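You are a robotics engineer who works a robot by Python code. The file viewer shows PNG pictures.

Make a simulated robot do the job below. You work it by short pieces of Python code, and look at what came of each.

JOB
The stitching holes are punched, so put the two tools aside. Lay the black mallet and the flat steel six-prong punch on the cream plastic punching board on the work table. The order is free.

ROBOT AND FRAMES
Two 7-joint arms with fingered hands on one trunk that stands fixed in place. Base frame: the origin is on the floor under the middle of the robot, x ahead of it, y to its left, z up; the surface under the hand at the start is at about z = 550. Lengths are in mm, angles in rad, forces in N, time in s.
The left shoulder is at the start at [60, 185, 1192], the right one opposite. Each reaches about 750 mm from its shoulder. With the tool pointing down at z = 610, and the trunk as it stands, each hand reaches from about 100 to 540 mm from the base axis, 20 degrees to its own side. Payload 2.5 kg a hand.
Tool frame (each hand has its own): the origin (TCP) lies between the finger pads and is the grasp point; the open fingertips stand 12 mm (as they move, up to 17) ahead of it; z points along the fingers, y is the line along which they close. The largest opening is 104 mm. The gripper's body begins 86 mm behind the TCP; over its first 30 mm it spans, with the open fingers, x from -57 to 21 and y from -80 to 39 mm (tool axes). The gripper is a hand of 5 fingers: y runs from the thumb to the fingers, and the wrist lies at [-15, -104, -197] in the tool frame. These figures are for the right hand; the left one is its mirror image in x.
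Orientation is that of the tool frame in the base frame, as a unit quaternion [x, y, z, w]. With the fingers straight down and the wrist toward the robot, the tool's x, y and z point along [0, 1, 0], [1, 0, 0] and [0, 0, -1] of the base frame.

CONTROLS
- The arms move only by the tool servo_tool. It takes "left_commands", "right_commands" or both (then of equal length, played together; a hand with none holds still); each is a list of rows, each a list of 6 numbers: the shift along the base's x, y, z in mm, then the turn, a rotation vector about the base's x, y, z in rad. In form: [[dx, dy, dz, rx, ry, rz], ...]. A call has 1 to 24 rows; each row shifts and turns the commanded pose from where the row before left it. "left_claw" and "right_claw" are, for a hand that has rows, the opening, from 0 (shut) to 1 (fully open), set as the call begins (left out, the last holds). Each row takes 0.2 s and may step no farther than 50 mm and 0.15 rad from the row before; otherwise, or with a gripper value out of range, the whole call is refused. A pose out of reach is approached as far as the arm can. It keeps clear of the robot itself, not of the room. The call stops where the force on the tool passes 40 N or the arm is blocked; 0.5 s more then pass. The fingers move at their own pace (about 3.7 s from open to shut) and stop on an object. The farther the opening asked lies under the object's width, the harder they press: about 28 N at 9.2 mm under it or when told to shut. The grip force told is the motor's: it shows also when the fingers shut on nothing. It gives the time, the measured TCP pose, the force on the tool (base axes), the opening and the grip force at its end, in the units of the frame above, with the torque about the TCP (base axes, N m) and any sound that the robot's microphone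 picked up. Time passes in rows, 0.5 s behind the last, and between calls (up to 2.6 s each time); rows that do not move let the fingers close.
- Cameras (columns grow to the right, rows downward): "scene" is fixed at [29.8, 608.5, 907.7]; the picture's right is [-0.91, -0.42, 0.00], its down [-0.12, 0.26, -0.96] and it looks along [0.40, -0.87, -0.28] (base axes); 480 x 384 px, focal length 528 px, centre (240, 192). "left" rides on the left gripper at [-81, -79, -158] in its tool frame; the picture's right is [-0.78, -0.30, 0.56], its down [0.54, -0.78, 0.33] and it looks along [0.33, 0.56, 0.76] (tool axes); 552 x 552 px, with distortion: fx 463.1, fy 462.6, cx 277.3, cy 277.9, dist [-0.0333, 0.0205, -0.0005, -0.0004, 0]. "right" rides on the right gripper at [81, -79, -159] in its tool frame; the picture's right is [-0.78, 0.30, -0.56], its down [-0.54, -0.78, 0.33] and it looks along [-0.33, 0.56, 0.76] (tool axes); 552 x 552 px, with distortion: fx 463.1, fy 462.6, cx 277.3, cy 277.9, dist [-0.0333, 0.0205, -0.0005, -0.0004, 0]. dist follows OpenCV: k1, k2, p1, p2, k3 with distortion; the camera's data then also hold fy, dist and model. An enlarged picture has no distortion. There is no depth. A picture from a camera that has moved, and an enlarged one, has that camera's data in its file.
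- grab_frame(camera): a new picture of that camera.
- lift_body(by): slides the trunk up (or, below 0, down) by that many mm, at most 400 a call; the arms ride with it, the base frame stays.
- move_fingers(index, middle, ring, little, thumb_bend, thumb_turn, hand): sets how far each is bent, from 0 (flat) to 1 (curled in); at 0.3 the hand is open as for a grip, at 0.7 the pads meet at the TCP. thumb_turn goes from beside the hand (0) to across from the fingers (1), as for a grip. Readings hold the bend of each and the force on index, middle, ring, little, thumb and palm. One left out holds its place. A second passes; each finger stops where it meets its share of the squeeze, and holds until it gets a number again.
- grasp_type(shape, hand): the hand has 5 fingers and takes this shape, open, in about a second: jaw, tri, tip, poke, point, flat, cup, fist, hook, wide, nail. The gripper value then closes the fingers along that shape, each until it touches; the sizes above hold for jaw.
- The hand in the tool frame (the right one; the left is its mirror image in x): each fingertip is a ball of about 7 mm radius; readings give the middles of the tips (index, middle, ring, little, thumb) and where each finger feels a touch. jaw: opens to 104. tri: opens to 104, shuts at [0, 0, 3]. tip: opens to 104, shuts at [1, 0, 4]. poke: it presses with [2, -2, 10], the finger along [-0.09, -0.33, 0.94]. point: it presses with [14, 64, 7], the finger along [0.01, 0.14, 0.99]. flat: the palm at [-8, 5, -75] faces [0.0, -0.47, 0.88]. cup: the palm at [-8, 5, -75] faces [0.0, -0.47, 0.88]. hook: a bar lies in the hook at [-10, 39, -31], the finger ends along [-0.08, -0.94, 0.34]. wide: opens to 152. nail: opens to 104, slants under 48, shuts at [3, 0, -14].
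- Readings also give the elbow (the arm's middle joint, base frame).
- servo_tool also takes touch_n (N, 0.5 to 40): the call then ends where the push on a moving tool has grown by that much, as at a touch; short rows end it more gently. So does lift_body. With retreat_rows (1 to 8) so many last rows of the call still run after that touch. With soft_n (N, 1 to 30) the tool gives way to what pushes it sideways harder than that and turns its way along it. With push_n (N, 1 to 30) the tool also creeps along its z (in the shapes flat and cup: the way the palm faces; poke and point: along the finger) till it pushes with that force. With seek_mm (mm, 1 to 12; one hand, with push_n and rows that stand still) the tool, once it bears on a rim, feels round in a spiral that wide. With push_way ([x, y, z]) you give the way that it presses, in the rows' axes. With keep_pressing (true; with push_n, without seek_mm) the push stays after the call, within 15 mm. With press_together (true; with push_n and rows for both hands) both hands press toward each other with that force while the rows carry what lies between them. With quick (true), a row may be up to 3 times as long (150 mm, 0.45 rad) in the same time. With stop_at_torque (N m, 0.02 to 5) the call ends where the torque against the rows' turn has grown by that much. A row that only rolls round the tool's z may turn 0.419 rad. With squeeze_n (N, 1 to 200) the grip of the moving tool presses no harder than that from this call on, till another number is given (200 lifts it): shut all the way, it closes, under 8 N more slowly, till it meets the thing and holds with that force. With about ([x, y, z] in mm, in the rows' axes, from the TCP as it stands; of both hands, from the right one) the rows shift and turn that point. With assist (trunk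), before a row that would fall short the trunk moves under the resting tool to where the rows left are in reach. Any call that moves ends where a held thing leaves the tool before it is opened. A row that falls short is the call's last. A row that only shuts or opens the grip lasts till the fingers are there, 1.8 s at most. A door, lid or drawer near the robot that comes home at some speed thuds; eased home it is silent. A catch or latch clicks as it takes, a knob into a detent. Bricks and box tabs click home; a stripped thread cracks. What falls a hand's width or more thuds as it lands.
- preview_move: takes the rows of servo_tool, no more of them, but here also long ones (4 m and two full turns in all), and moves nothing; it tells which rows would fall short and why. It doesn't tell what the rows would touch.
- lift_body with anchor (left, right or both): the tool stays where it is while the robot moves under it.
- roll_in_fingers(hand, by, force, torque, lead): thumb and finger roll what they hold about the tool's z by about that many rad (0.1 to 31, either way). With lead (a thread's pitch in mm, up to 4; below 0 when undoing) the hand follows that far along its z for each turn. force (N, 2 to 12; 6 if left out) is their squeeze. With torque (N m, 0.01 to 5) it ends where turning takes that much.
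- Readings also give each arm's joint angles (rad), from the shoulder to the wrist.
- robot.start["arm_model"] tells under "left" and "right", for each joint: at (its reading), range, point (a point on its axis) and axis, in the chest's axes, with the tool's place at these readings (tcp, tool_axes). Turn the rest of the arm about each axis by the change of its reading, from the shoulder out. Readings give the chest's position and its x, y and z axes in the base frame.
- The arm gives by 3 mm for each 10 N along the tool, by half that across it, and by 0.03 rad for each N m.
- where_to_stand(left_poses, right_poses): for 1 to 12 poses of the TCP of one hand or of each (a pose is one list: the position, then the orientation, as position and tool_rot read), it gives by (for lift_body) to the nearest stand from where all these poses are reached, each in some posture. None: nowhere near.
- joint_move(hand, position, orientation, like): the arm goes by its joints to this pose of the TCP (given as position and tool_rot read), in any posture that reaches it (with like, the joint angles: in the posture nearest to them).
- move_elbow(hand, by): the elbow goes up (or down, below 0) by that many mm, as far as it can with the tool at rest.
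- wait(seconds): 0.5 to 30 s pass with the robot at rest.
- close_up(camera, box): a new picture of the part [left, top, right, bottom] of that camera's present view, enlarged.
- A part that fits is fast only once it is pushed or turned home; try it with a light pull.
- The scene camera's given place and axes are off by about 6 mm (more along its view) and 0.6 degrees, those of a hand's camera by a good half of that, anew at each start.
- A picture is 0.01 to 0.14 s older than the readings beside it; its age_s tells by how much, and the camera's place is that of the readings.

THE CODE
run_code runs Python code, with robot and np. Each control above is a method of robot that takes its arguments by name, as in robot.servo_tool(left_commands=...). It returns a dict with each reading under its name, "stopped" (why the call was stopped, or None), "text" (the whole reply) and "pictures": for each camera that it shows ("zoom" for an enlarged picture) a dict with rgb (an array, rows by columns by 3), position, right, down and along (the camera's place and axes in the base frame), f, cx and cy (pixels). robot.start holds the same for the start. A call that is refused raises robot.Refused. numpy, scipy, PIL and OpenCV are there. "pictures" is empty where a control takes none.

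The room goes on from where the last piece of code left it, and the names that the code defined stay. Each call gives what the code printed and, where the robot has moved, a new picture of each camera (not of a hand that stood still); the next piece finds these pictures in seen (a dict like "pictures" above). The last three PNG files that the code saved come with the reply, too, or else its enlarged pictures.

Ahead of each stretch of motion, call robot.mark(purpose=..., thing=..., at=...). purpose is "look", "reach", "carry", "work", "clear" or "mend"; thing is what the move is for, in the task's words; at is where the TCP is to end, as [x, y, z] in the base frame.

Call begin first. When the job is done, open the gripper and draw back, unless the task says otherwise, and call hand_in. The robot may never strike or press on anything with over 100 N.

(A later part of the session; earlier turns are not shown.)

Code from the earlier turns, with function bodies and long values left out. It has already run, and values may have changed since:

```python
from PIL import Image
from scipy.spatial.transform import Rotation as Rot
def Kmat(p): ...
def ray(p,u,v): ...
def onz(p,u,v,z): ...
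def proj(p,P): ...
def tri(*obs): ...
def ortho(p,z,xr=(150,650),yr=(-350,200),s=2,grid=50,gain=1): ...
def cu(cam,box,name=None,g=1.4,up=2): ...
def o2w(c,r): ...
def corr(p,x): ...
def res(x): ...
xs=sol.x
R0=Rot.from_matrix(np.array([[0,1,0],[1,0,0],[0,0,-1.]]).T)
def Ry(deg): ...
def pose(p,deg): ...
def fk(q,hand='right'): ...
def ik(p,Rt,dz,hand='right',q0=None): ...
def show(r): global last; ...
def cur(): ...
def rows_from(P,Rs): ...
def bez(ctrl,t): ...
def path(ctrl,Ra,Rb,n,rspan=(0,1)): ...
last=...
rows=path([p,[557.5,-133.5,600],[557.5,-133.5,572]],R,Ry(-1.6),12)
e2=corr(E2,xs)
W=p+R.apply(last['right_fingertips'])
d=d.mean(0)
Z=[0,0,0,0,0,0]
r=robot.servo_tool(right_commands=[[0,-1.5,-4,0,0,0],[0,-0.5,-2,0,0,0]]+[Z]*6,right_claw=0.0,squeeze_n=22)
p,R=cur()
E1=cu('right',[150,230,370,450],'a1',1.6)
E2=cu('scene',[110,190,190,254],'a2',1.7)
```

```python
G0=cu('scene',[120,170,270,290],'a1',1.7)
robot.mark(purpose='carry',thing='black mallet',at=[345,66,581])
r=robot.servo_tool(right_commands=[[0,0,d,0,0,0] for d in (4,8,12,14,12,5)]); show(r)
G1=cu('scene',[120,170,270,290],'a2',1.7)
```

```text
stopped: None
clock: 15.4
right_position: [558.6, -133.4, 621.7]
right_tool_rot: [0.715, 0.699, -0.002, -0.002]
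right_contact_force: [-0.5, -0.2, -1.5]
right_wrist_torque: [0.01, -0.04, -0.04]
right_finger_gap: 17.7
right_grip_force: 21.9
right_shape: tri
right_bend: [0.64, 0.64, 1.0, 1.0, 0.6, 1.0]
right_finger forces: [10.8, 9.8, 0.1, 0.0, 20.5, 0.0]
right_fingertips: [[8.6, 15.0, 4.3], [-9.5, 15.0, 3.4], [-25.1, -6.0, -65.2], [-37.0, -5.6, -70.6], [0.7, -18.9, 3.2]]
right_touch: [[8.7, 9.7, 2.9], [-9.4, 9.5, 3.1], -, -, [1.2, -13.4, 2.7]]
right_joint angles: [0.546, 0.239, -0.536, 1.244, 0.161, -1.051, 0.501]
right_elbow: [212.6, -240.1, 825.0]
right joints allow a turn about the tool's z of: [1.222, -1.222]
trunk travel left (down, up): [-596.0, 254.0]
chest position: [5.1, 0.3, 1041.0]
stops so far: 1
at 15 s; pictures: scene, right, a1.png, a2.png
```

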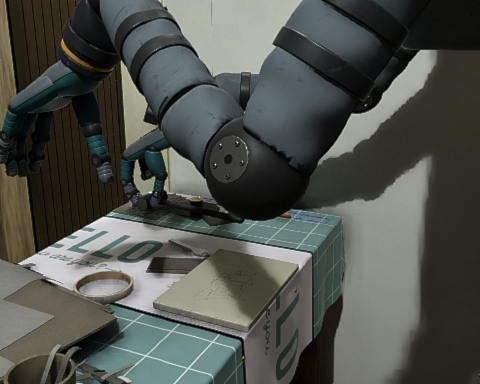

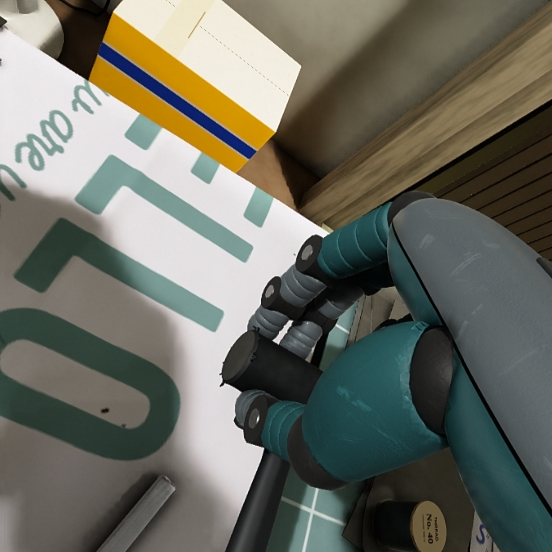

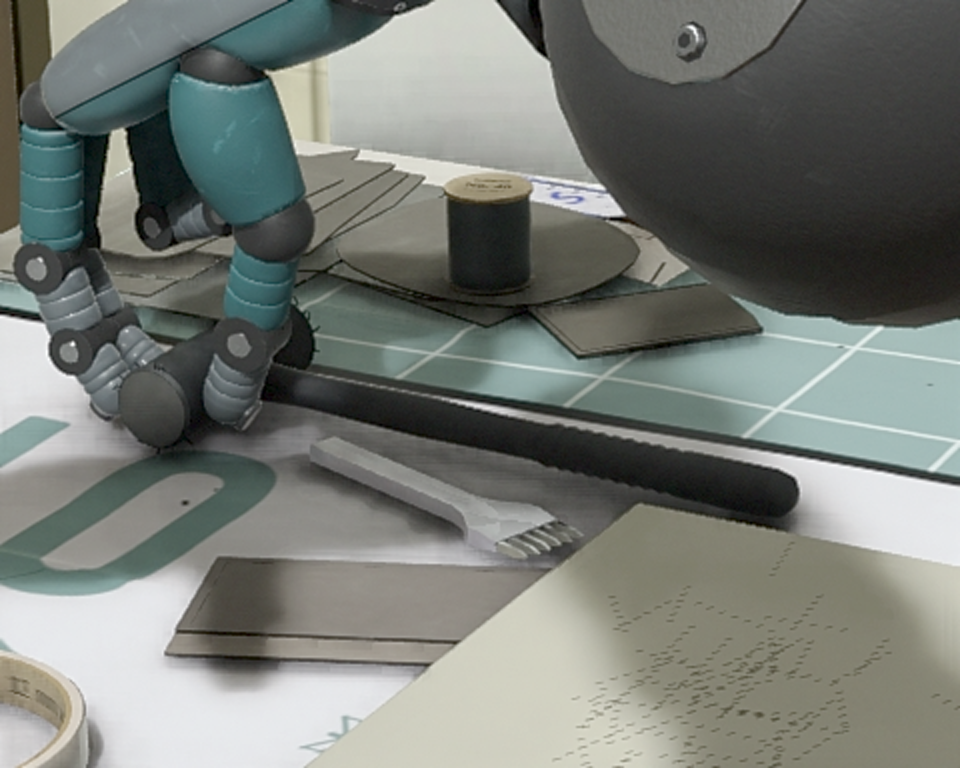

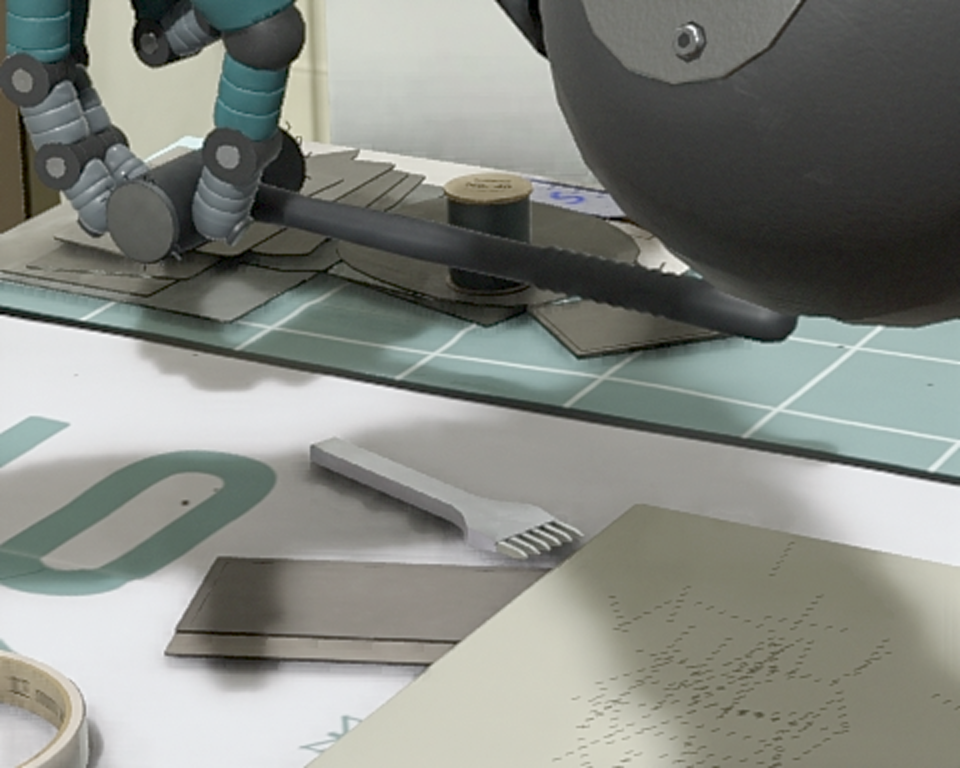

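```python
robot.mark(purpose='carry',thing='black mallet',at=[342,64,581])
p,R=cur()
Rm=Rot.from_euler('z',64,degrees=True)*Rot.from_euler('y',1.8,degrees=True)*R0
rows=path([p,[480,-50,628],[350,56,628],[342,64,600]],R,Rm,15,(0,0.95))
pv=robot.preview_move(right_commands=rows); print(pv['text'])
if 'would fall short' not in pv['text']:
    r=robot.servo_tool(right_commands=rows); show(r)
    H1=cu('scene',[145,215,305,343],'a1',1.4)
    V3=r['pictures']['right']
    Image.fromarray(np.hstack([ortho(V3,564,(240,440),(-20,160),3,10,1.3),ortho(V3,596,(240,440),(-20,160),3,10,1.3)])).save('o1.png')
```

```text
every row is in reach
right fingertips at the last pose, as now bent (base frame): [[340.0, 81.0, 595.0], [356.0, 73.0, 596.0], [362.0, 50.0, 665.0], [372.0, 44.0, 670.0], [333.0, 47.0, 597.0]]
stopped: None
clock: 18.8
right_position: [341.2, 63.4, 600.0]
right_tool_rot: [0.227, 0.974, -0.013, -0.001]
right_contact_force: [-0.3, -0.7, -1.1]
right_wrist_torque: [0.04, 0.02, 0.02]
right_finger_gap: 17.7
right_grip_force: 22.0
right_shape: tri
right_bend: [0.64, 0.64, 1.0, 1.0, 0.6, 1.0]
right_finger forces: [10.8, 9.8, 0.0, 0.0, 20.4, 0.0]
right_fingertips: [[8.6, 14.0, 4.4], [-9.5, 15.0, 3.4], [-25.1, -6.0, -65.2], [-37.0, -5.6, -70.6], [0.7, -18.9, 3.2]]
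right_touch: [[10.2, 10.2, 2.4], [-9.5, 10.0, 3.2], -, -, [1.5, -13.8, 2.7]]
right_joint angles: [0.368, 0.288, -1.025, 1.7, 0.52, -1.028, -0.108]
right_elbow: [165.3, -244.3, 799.5]
right joints allow a turn about the tool's z of: [1.047, -1.745]
trunk travel left (down, up): [-596.0, 254.0]
chest position: [3.4, 1.3, 1040.9]
stops so far: 1
Traceback (most recent call last):
  File "code17", line 10, in <module>
    V3=r['pictures']['right']
       ~~~~~~~~~~~~~^^^^^^^^^
KeyError: 'right'
at 19 s; pictures: scene, right, a1.png
```

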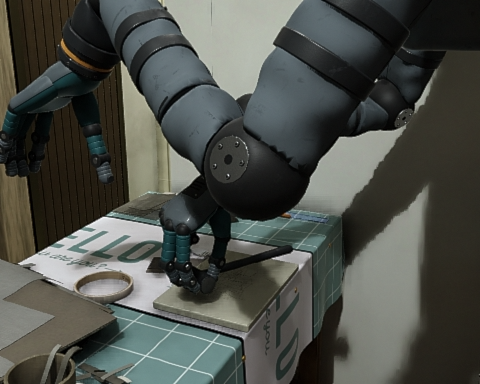

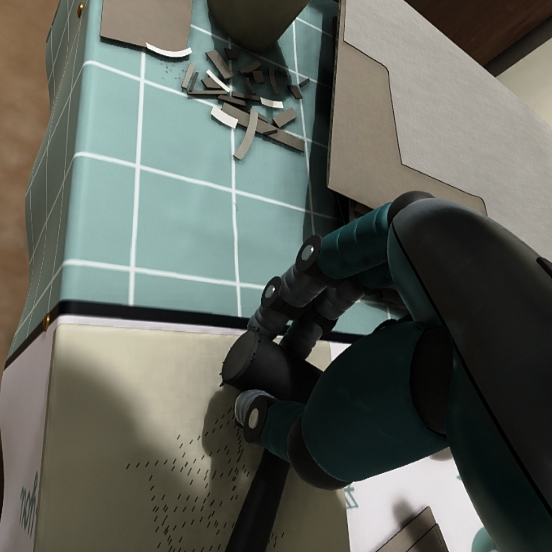

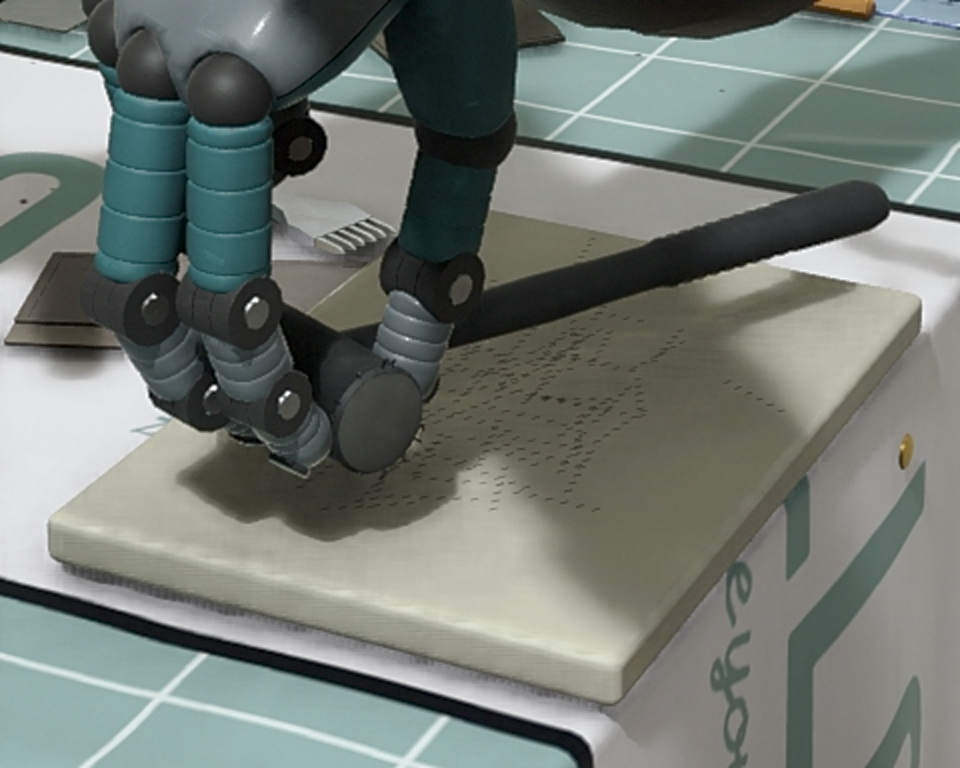

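```python
V3=seen['right']
Image.fromarray(np.hstack([ortho(V3,563,(240,440),(-40,140),3,10,1.3),ortho(V3,596,(240,440),(-40,140),3,10,1.6)])).save('o1.png')
h1=corr(H1,xs)
print('face',tri((h1,381/2,422/2),(V3,238,358)))
print('corner',tri((h1,310,667/2),(V3,56,323)))
for z in(586,590,594): print('butt',onz(h1,880/2,200/2,z).round())
```

```text
face (array([326.1,  66.1, 596.5]), [0.0, 0.0])
corner (array([262.3,  83.5, 562.2]), [0.4, 0.4])
butt [ 277. -118.  586.]
butt [ 274. -109.  590.]
butt [ 271. -100.  594.]
at 19 s; pictures: o1.png
```

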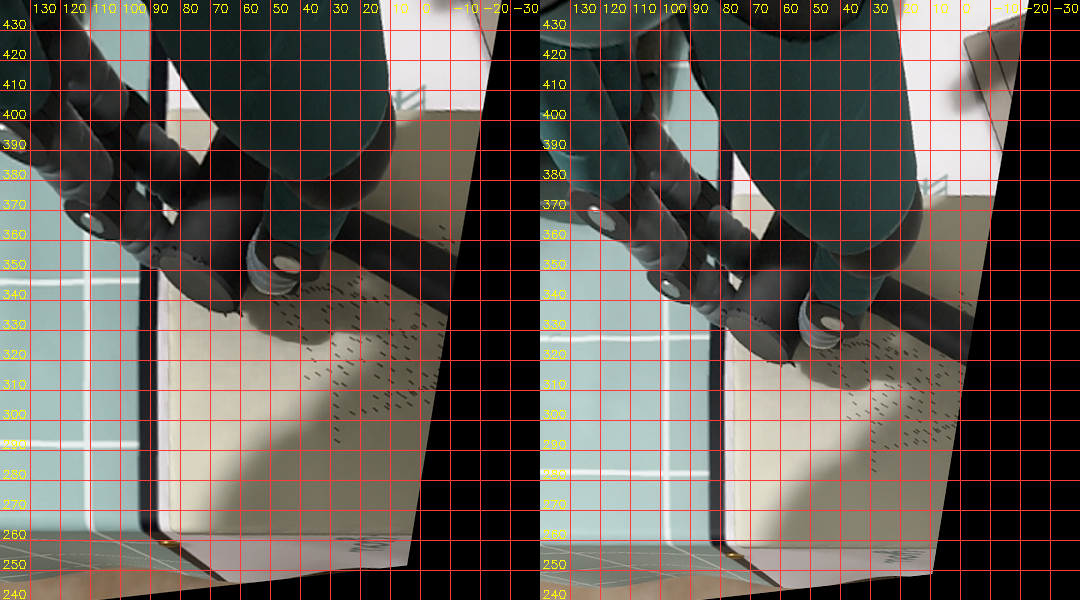

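```python
robot.mark(purpose='carry',thing='black mallet',at=[345,66,579])
rows=[[1.5,1,-4,0,0,0],[1.5,1,-4.5,0,0,0],[0,0,-4.5,0,0,0],[0,0,-3,0,0,0]]+[[0,0,-1.5,0,0,0]]*7
r=robot.servo_tool(right_commands=rows,touch_n=3); show(r)
H2=cu('scene',[145,215,305,343],'a1',1.4)
```

```text
stopped: stopped in row 11 (right hand): the force on the tool changed by as much as was asked; the commanded pose now lies on the row's line, as far along as the tool got
clock: 21.4
right_position: [343.6, 65.3, 579.8]
right_tool_rot: [0.228, 0.973, -0.013, -0.001]
right_contact_force: [-0.4, -0.7, 0.7]
right_wrist_torque: [-0.02, 0.01, -0.02]
right_finger_gap: 17.8
right_grip_force: 22.4
right_shape: tri
right_bend: [0.64, 0.64, 1.0, 1.0, 0.6, 1.0]
right_finger forces: [10.9, 10.1, 0.1, 0.0, 21.4, 0.0]
right_fingertips: [[8.6, 14.0, 4.4], [-9.5, 15.0, 3.4], [-25.1, -6.0, -65.2], [-37.0, -5.6, -70.6], [0.7, -18.9, 3.2]]
right_touch: [[8.8, 10.2, 2.6], [-8.8, 10.9, 3.8], -, -, [1.3, -13.5, 2.7]]
right_joint angles: [0.365, 0.265, -1.035, 1.607, 0.522, -0.96, -0.14]
right_elbow: [164.9, -238.6, 795.8]
right joints allow a turn about the tool's z of: [1.047, -1.571]
trunk travel left (down, up): [-596.0, 254.0]
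chest position: [3.2, 1.2, 1040.9]
stops so far: 1
stopped in row 11 (right hand): the force on the tool changed by as much as was asked; the commanded pose now lies on the row's line, as far along as the tool got
at 21 s; pictures: scene, right, a1.png
```

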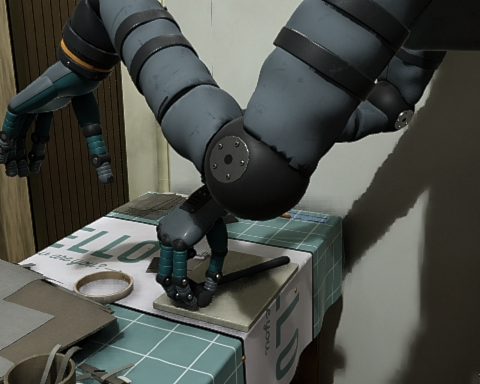

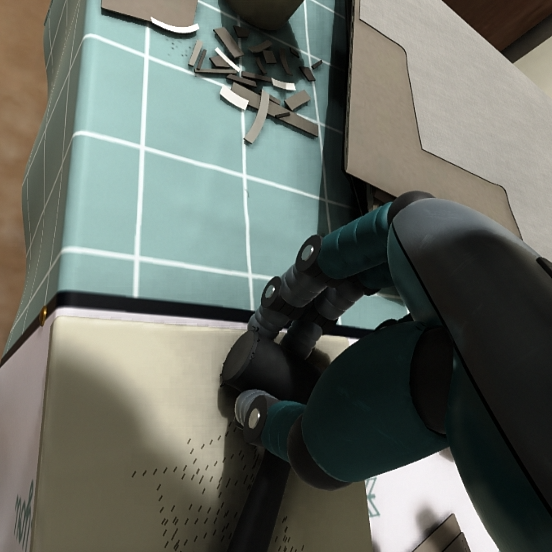

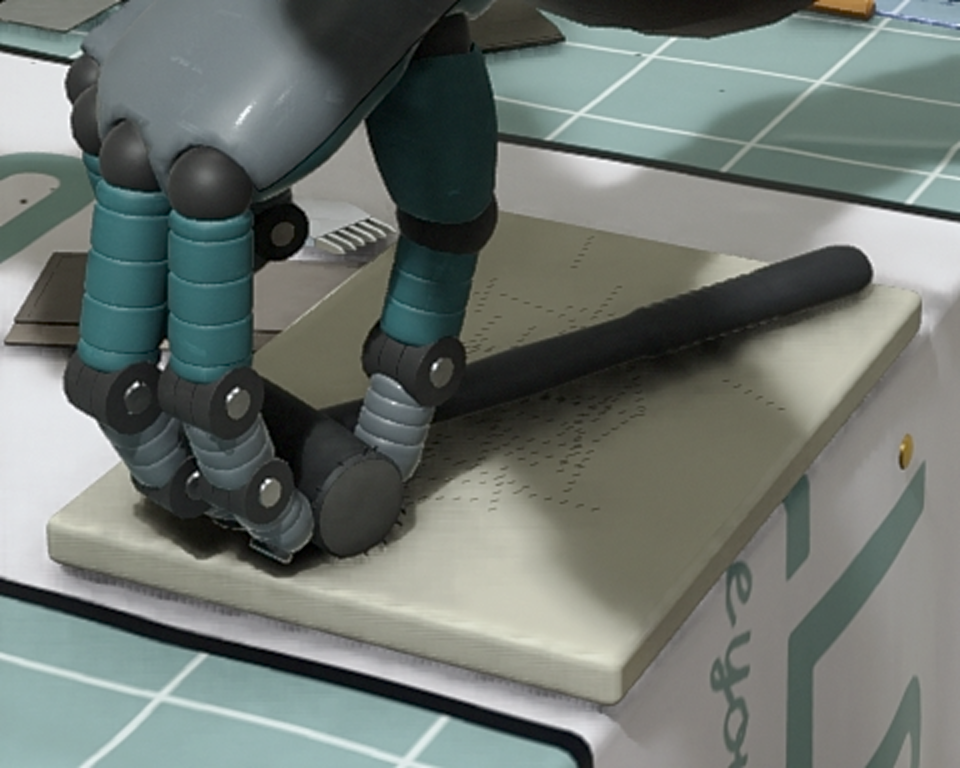

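```python
robot.mark(purpose='clear',thing='black mallet',at=[343,66,612])
r=robot.servo_tool(right_commands=[Z]*4+[[-0.5,0.3,4,0,0,0],[0,0,12,0,0,0],[0,0,16,0,0,0]],right_claw=0.42); show(r)
if not r['stopped']:
    robot.mark(purpose='reach',thing='flat steel six-prong punch',at=[462,-118,554])
    p,R=cur()
    rows=path([p,[360,40,640],[450,-100,640],[462,-118,620]],R,Ry(70),10)
    pv=robot.preview_move(right_commands=rows); print(pv['text'])
    if 'would fall short' not in pv['text']:
        r=robot.servo_tool(right_commands=rows)
        if not r['stopped']: r=robot.grasp_type(shape='nail',hand='right')
        show(r)
        V4=robot.grab_frame(camera='right')['pictures']['right']
        Image.fromarray(ortho(V4,556,(380,540),(-190,-30),6,10,1.4)).save('o1.png')
        H3=cu('scene',[145,215,305,343],'a1',1.4)
```

```text
stopped: None
clock: 24.3
right_position: [342.2, 66.8, 610.7]
right_tool_rot: [0.228, 0.973, -0.013, -0.001]
right_contact_force: [0.2, 0.6, -0.8]
right_wrist_torque: [0.02, -0.04, -0.01]
right_finger_gap: 44.2
right_grip_force: 0.1
right_shape: tri
right_bend: [0.53, 0.53, 0.95, 0.96, 0.53, 1.0]
right_finger forces: [0.0, 0.1, 0.0, 0.1, 0.0, 0.0]
right_fingertips: [[8.1, 29.2, 4.7], [-9.0, 28.4, 4.2], [-24.4, -6.8, -56.5], [-36.3, -8.3, -62.0], [-0.1, -29.1, 2.4]]
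right_joint angles: [0.386, 0.278, -1.019, 1.721, 0.522, -1.065, -0.094]
right_elbow: [168.8, -242.8, 800.5]
right joints allow a turn about the tool's z of: [1.047, -1.745]
trunk travel left (down, up): [-596.0, 254.0]
chest position: [3.3, 1.2, 1040.9]
stops so far: 1
every row is in reach
right fingertips at the last pose, as now bent (base frame): [[466.0, -89.0, 615.0], [482.0, -95.0, 615.0], [485.0, -134.0, 675.0], [495.0, -139.0, 682.0], [453.0, -147.0, 617.0]]
stopped: None
clock: 27.5
right_position: [462.2, -119.8, 619.0]
right_tool_rot: [0.174, 0.985, -0.001, -0.002]
right_contact_force: [0.1, -0.2, 1.1]
right_wrist_torque: [0.0, -0.04, 0.01]
right_finger_gap: 92.9
right_grip_force: 0.1
right_shape: nail
right_bend: [0.31, 0.91, 0.95, 0.96, 0.34, 0.98]
right_finger forces: [0.0, 0.1, 0.0, 0.0, 0.0, 0.0]
right_fingertips: [[-0.3, 57.8, 1.6], [-8.6, -4.2, -42.3], [-24.4, -6.8, -56.5], [-36.3, -8.3, -62.0], [0.3, -58.1, 1.8]]
right_joint angles: [0.611, 0.579, -0.798, 1.312, 1.318, -1.035, -0.929]
right_elbow: [207.8, -320.1, 855.4]
trunk travel left (down, up): [-596.0, 254.0]
chest position: [5.3, -1.6, 1040.5]
stops so far: 1
at 28 s; pictures: scene, right, o1.png, a1.png
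```

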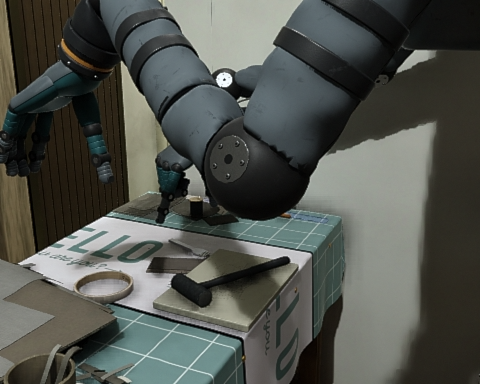

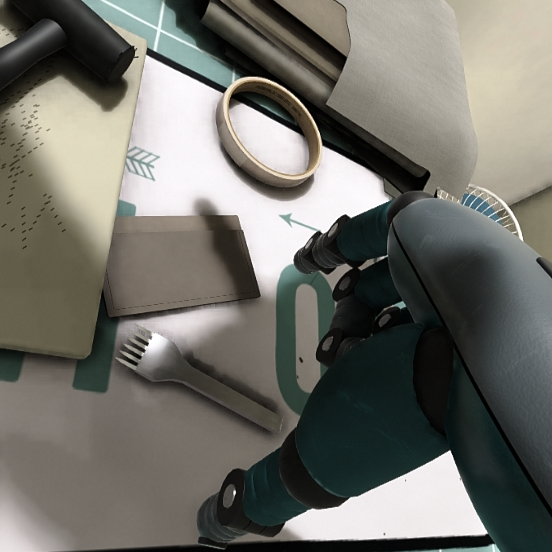

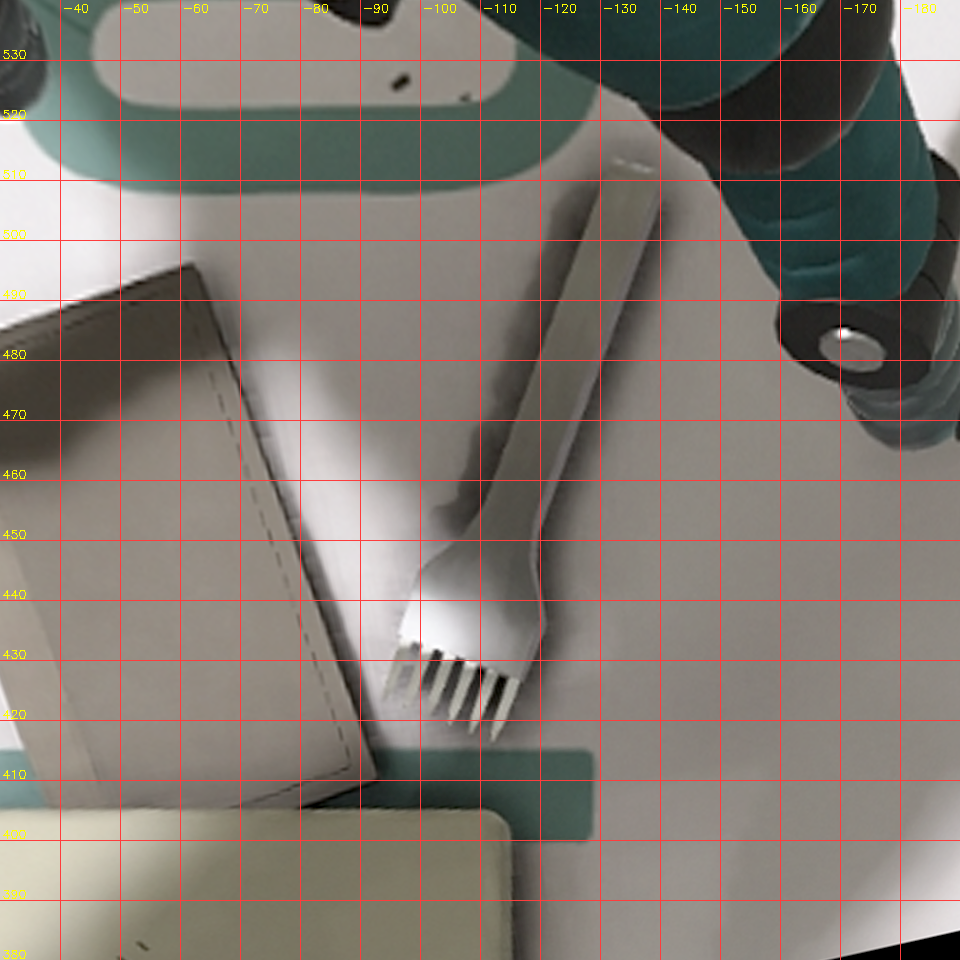

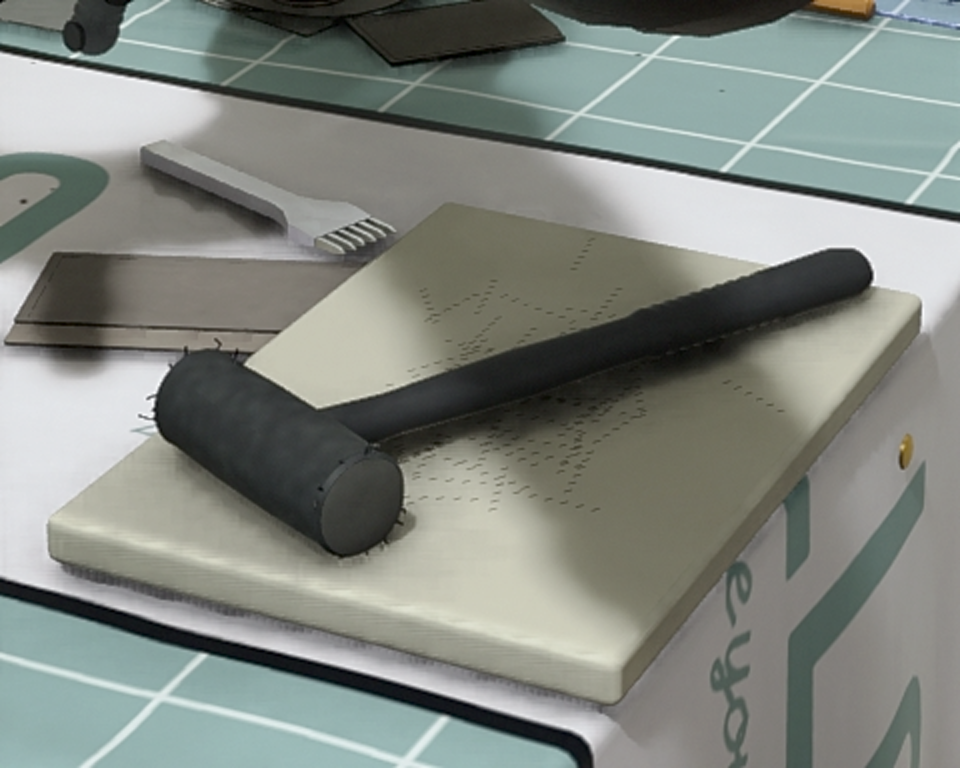

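```python
robot.mark(purpose='reach',thing='flat steel six-prong punch',at=[466,-119,548])
p,R=cur()
rows=path([p,[466,-118.7,566]],R,Ry(70),14)
r=robot.servo_tool(right_commands=rows,right_claw=0.2); show(r)
p,R=cur(); W=p+R.apply(last['right_fingertips']); print(W.round(1),W[[0,4]].mean(0))
I1=cu('right',[130,250,350,470],'a1',1.4)
I2=cu('scene',[150,200,230,264],'a2',1.6)
Image.fromarray(ortho(I1,556,(410,520),(-170,-60),8,10,1.4)).save('o1.png')
```

```text
stopped: None
clock: 32.0
right_position: [465.0, -118.9, 565.5]
right_tool_rot: [0.174, 0.985, 0.002, 0.002]
right_contact_force: [-0.1, 0.2, 1.6]
right_wrist_torque: [0.0, 0.01, 0.02]
right_finger_gap: 20.1
right_grip_force: 0.0
right_shape: nail
right_bend: [0.72, 0.93, 0.95, 0.96, 0.5, 1.0]
right_finger forces: [0.1, 0.0, 0.0, 0.0, 0.0, 0.1]
right_fingertips: [[3.4, 17.9, -12.4], [-8.6, -4.5, -46.7], [-24.4, -6.8, -56.5], [-36.3, -8.0, -60.5], [2.1, -17.5, -15.0]]
right_joint angles: [0.586, 0.471, -0.796, 1.072, 1.349, -0.944, -1.129]
right_elbow: [206.7, -291.9, 843.0]
right joints allow a turn about the tool's z of: [2.094, -0.524]
trunk travel left (down, up): [-596.0, 254.0]
chest position: [5.3, -1.5, 1040.5]
stops so far: 1
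[[ 467.9 -101.   578. ]
 [ 471.3 -126.2  612.2]
 [ 485.3 -133.8  622. ]
 [ 496.1 -139.   626.1]
 [ 457.  -134.7  580.4]] [ 462.42149391 -117.8143386   579.19179118]
at 32 s; pictures: scene, right, a1.png, a2.png, o1.png
```

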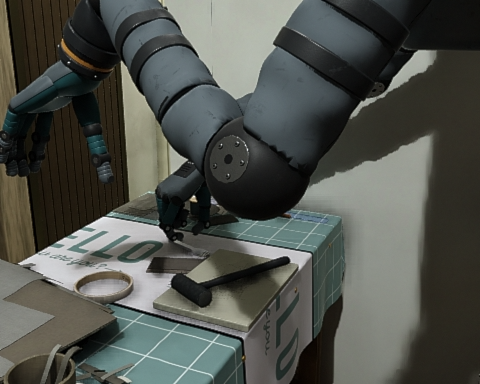

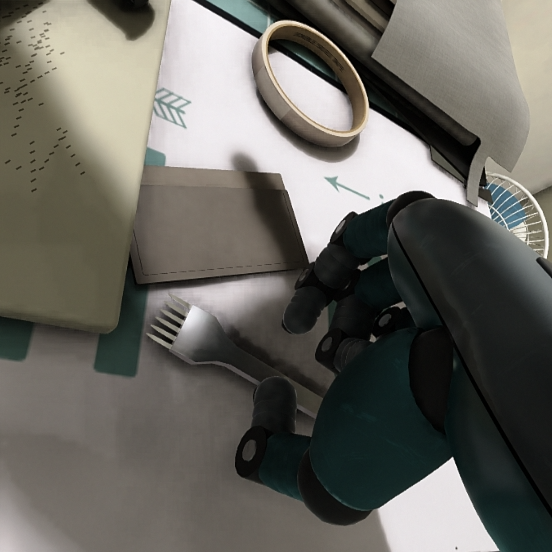

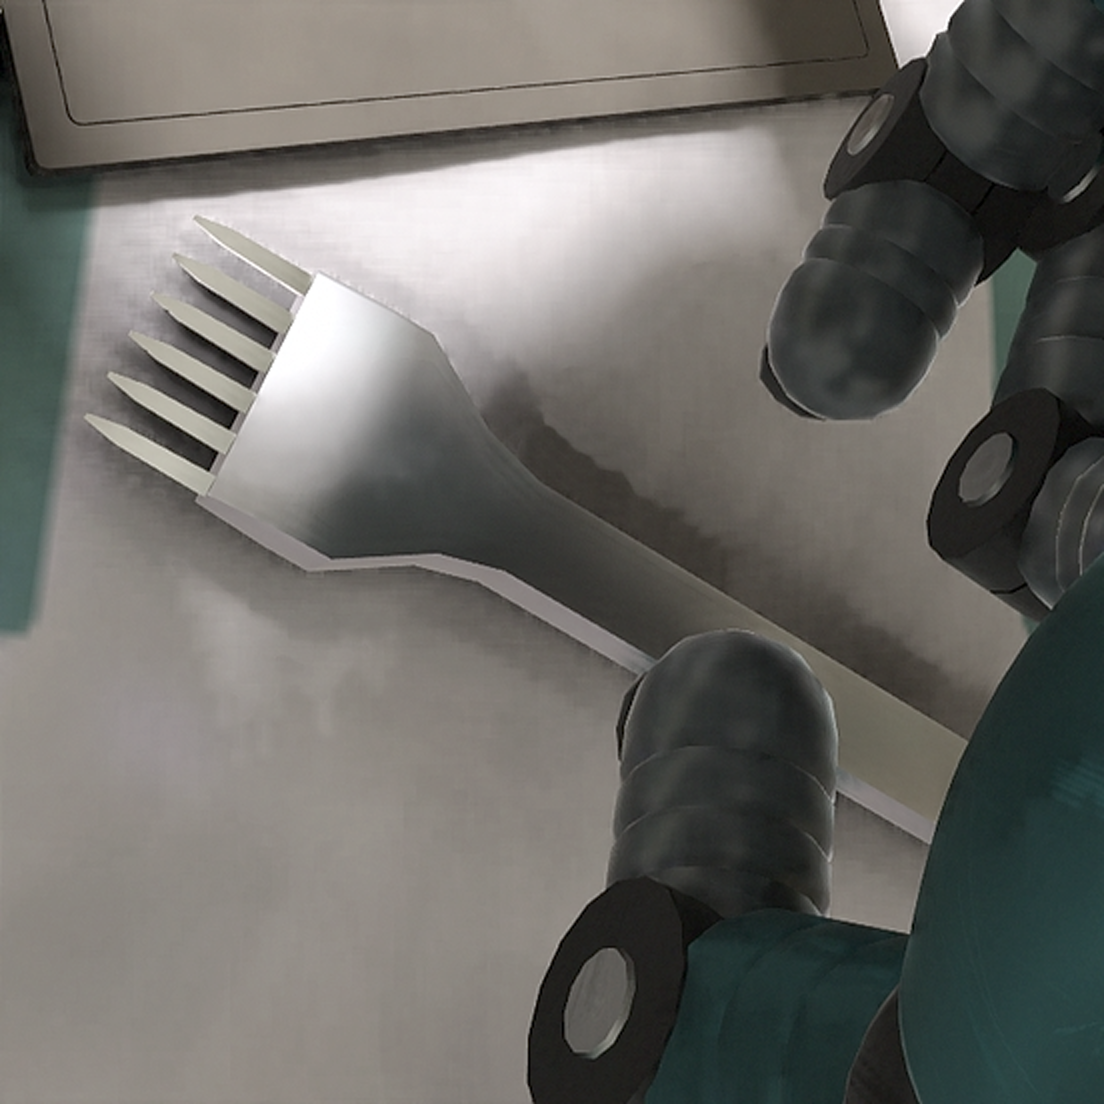

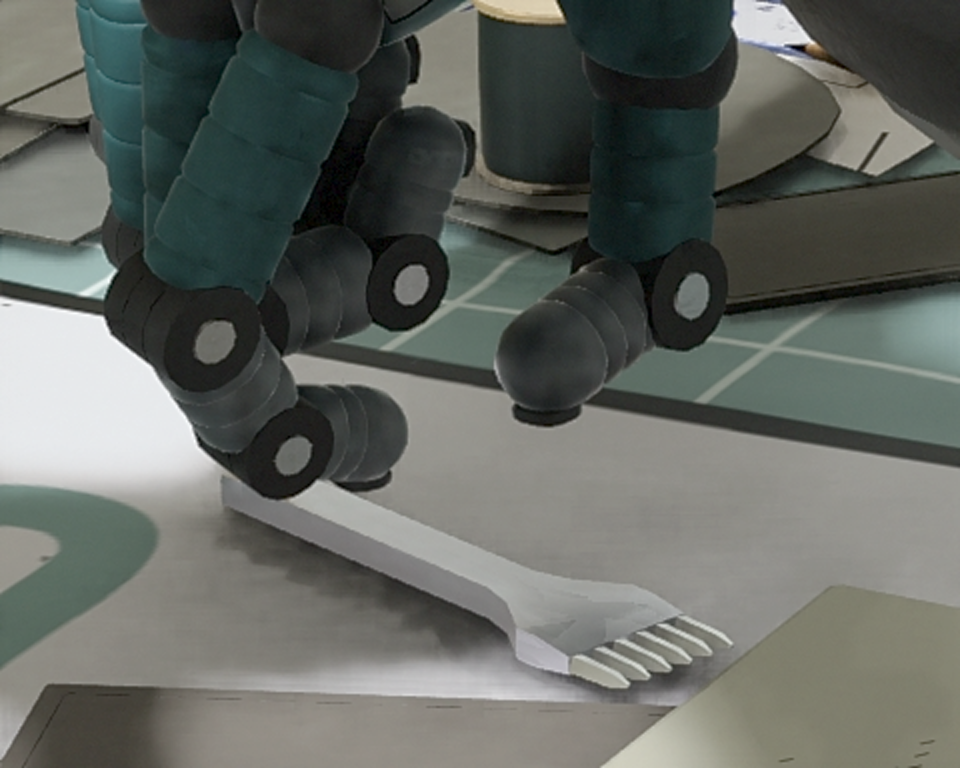

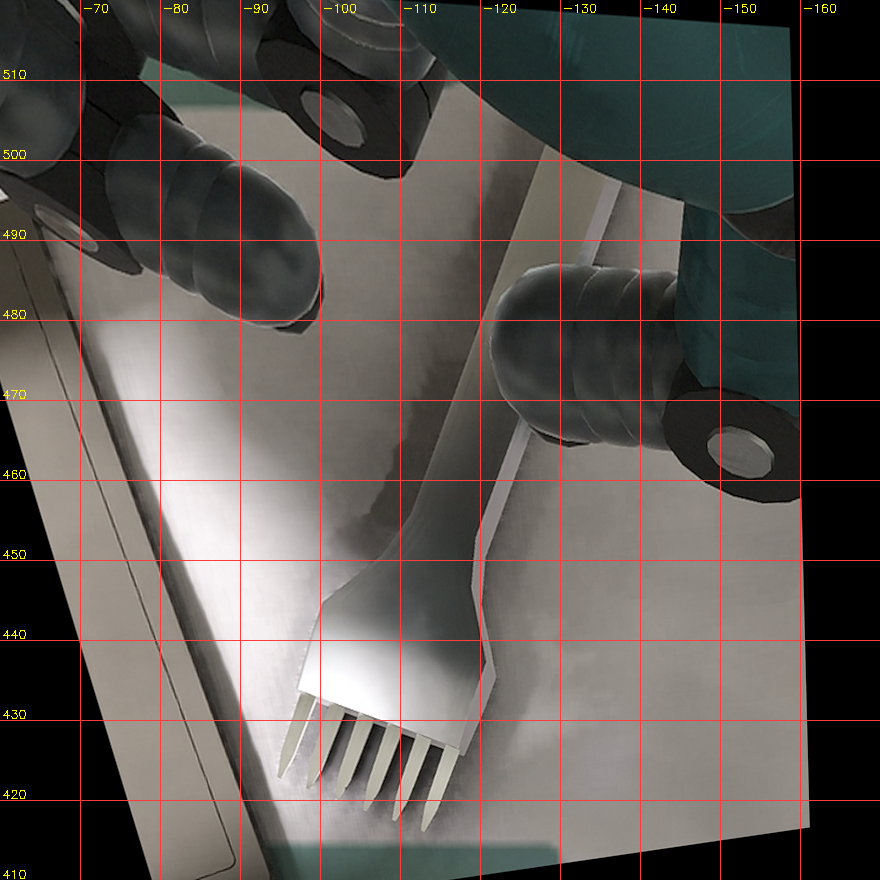

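```python
robot.mark(purpose='reach',thing='flat steel six-prong punch',at=[467,-120,546])
r=robot.servo_tool(right_commands=[[0.7,-0.5,-5,0,0,0],[0.7,-0.5,-5,0,0,0],[0,0,-4.5,0,0,0]]+[[0,0,-2,0,0,0]]*5,touch_n=3); show(r)
p,R=cur(); W=p+R.apply(last['right_fingertips']); print(W.round(1),W[[0,4]].mean(0))
if r['stopped'] and W[0,2]<562:
    r=robot.servo_tool(right_commands=[Z]*8,right_claw=0.0,squeeze_n=5,push_n=3); show(r)
I1=cu('right',[130,250,350,470],'a1',1.6)
I2=cu('scene',[150,210,230,274],'a2',1.7)
```

```text
stopped: stopped in row 8 (right hand): the force on the tool changed by as much as was asked; the commanded pose now lies on the row's line, as far along as the tool got
clock: 34.5
right_position: [468.3, -118.4, 543.5]
right_tool_rot: [0.174, 0.985, 0.002, 0.002]
right_contact_force: [-0.3, -0.1, 0.5]
right_wrist_torque: [-0.01, 0.01, -0.03]
right_finger_gap: 21.1
right_grip_force: 0.0
right_shape: nail
right_bend: [0.72, 0.93, 0.95, 0.96, 0.5, 1.0]
right_finger forces: [0.2, 0.0, 0.0, 0.0, 0.0, 0.0]
right_fingertips: [[1.7, 17.7, -14.8], [-8.6, -4.5, -46.7], [-24.4, -6.8, -56.5], [-36.3, -8.0, -60.5], [2.9, -19.4, -15.0]]
right_joint angles: [0.597, 0.407, -0.784, 0.923, 1.375, -0.916, -1.244]
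right_elbow: [213.8, -277.6, 841.6]
right joints allow a turn about the tool's z of: [1.92, -0.349]
trunk travel left (down, up): [-596.0, 254.0]
chest position: [5.3, -1.4, 1040.5]
stops so far: 1
stopped in row 8 (right hand): the force on the tool changed by as much as was asked; the commanded pose now lies on the row's line, as far along as the tool got
[[ 472.7 -101.2  558.4]
 [ 474.6 -125.7  590.2]
 [ 488.6 -133.3  600. ]
 [ 499.4 -138.5  604.1]
 [ 458.9 -135.7  558.4]] [ 465.77896791 -118.4588499   558.38836572]
stopped: None
clock: 37.4
right_position: [470.6, -118.4, 543.0]
right_tool_rot: [0.174, 0.985, 0.002, 0.002]
right_contact_force: [0.1, -1.8, 2.9]
right_mean force: [0.65, -0.46, 2.91]
right_wrist_torque: [0.01, -0.03, -0.01]
right_finger_gap: 4.7
right_grip_force: 5.2
right_shape: nail
right_bend: [0.75, 1.0, 1.0, 1.0, 0.5, 1.0]
right_finger forces: [6.9, 0.0, 0.0, 0.0, 5.5, 0.0]
right_fingertips: [[4.1, 6.6, -14.3], [-8.6, -2.7, -56.7], [-25.3, -6.0, -63.8], [-36.0, -5.9, -69.2], [2.6, -13.7, -14.3]]
right_touch: [[3.3, 4.6, -8.9], -, -, -, [1.4, -6.7, -9.6]]
right_joint angles: [0.6, 0.401, -0.782, 0.911, 1.377, -0.916, -1.251]
right_elbow: [216.7, -278.9, 837.5]
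right joints allow a turn about the tool's z of: [1.92, -0.349]
trunk travel left (down, up): [-596.0, 254.0]
chest position: [4.9, -1.4, 1040.6]
stops so far: 1
at 37 s; pictures: scene, right, a1.png, a2.png
```

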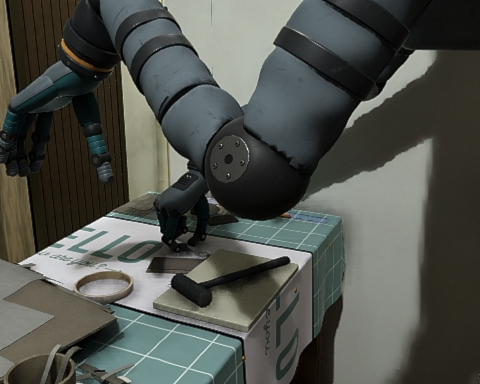

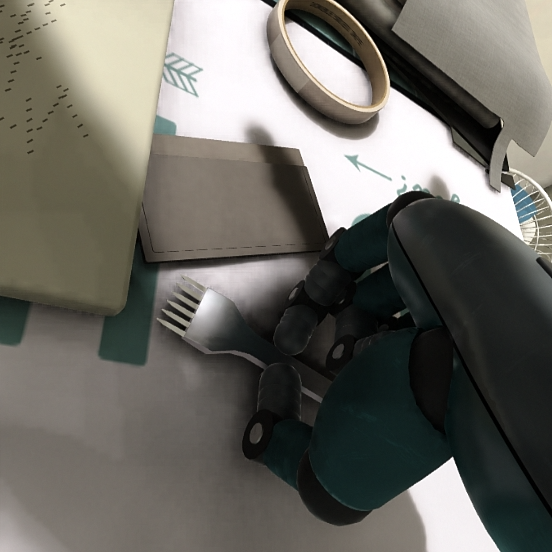

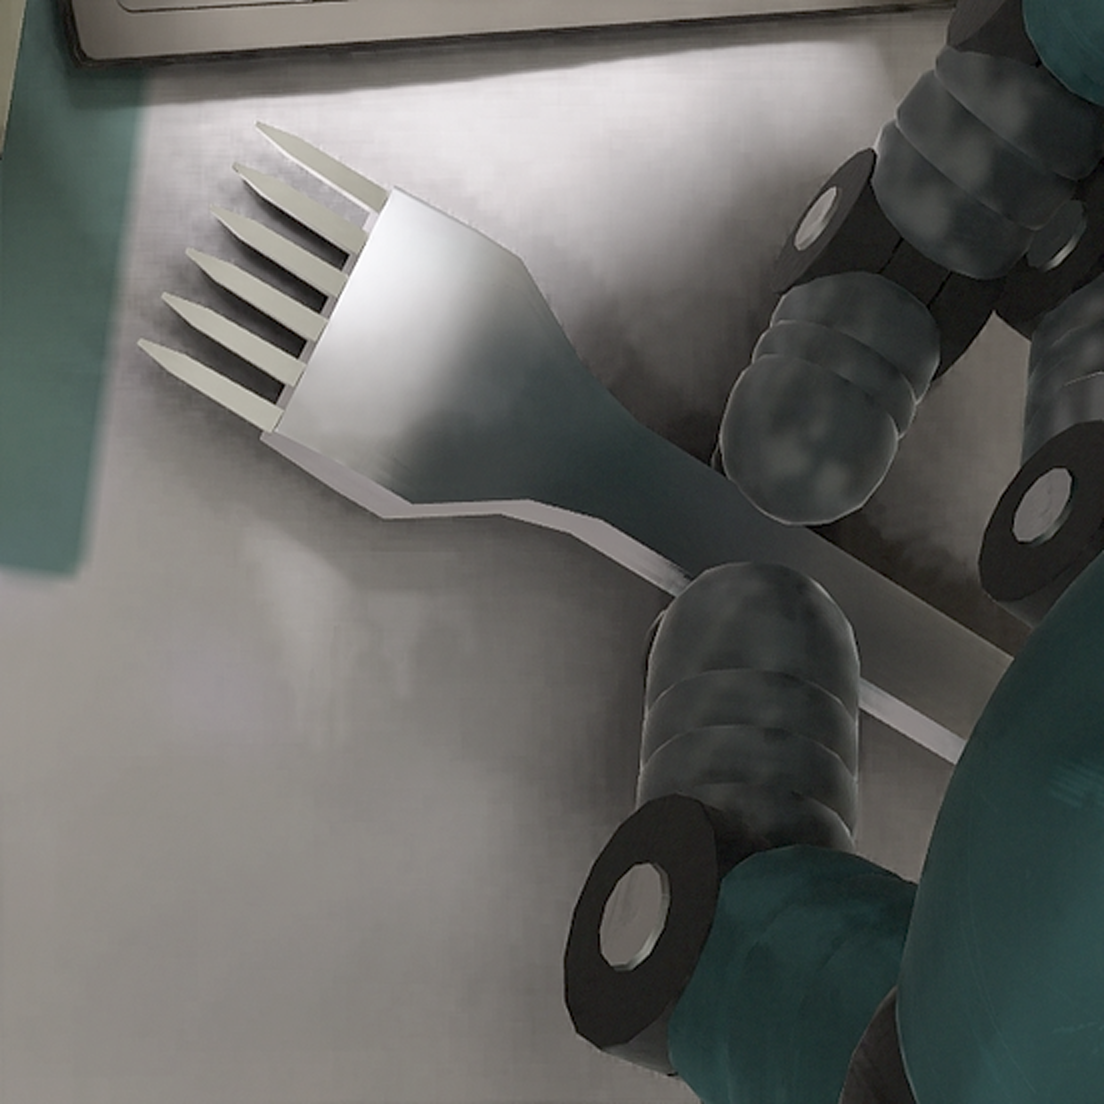

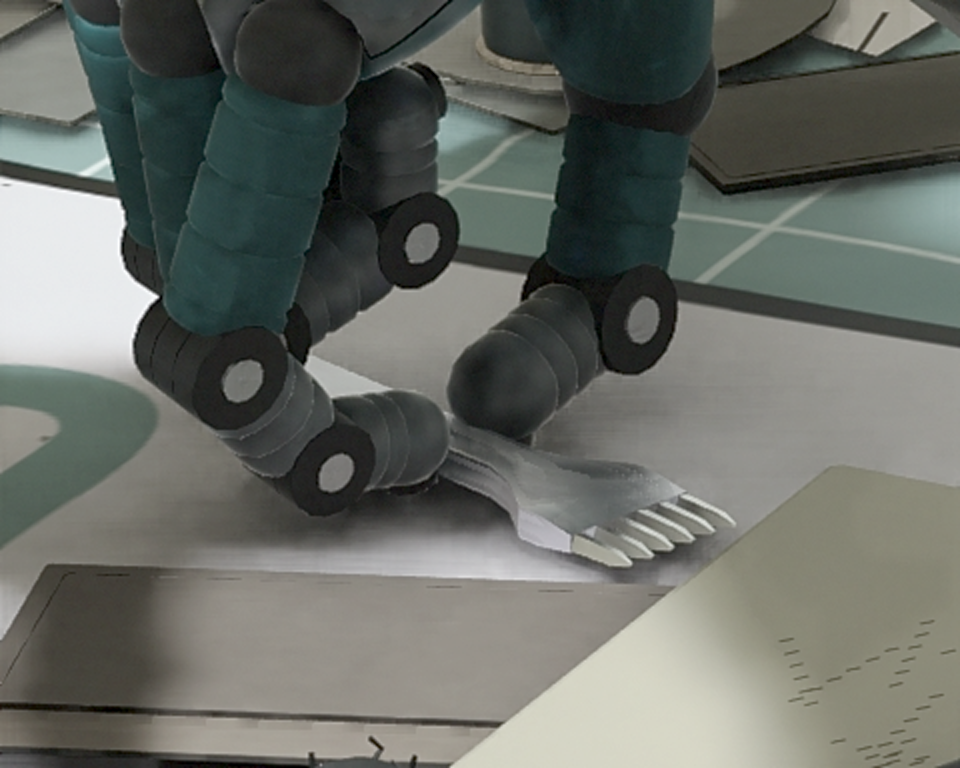

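```python
robot.mark(purpose='carry',thing='flat steel six-prong punch',at=[370,-58,556])
r=robot.servo_tool(right_commands=[[0,0,d,0,0,0] for d in (4,8,8,8,6)]); show(r)
I1=cu('right',[130,250,350,470],'a1',1.6)
I2=cu('scene',[150,200,230,264],'a2',1.7)
```

```text
stopped: None
clock: 38.7
right_position: [467.8, -119.5, 575.2]
right_tool_rot: [0.174, 0.985, 0.002, 0.002]
right_contact_force: [0.4, -0.9, -0.2]
right_wrist_torque: [0.02, 0.01, 0.02]
right_finger_gap: 4.2
right_grip_force: 4.8
right_shape: nail
right_bend: [0.75, 1.0, 1.0, 1.0, 0.5, 1.0]
right_finger forces: [3.7, 0.1, 0.0, 0.0, 3.6, 0.0]
right_fingertips: [[4.1, 6.6, -14.3], [-8.6, -2.7, -56.7], [-25.3, -6.0, -63.8], [-36.0, -5.9, -69.2], [3.1, -12.5, -14.7]]
right_touch: [[-0.6, 1.9, -7.8], -, -, -, [-1.1, -7.8, -7.3]]
right_joint angles: [0.593, 0.485, -0.784, 1.103, 1.337, -0.969, -1.103]
right_elbow: [208.6, -297.8, 842.7]
right joints allow a turn about the tool's z of: [2.094, -0.524]
trunk travel left (down, up): [-596.0, 254.0]
chest position: [5.3, -1.5, 1040.5]
stops so far: 1
at 39 s; pictures: scene, right, a1.png, a2.png
```

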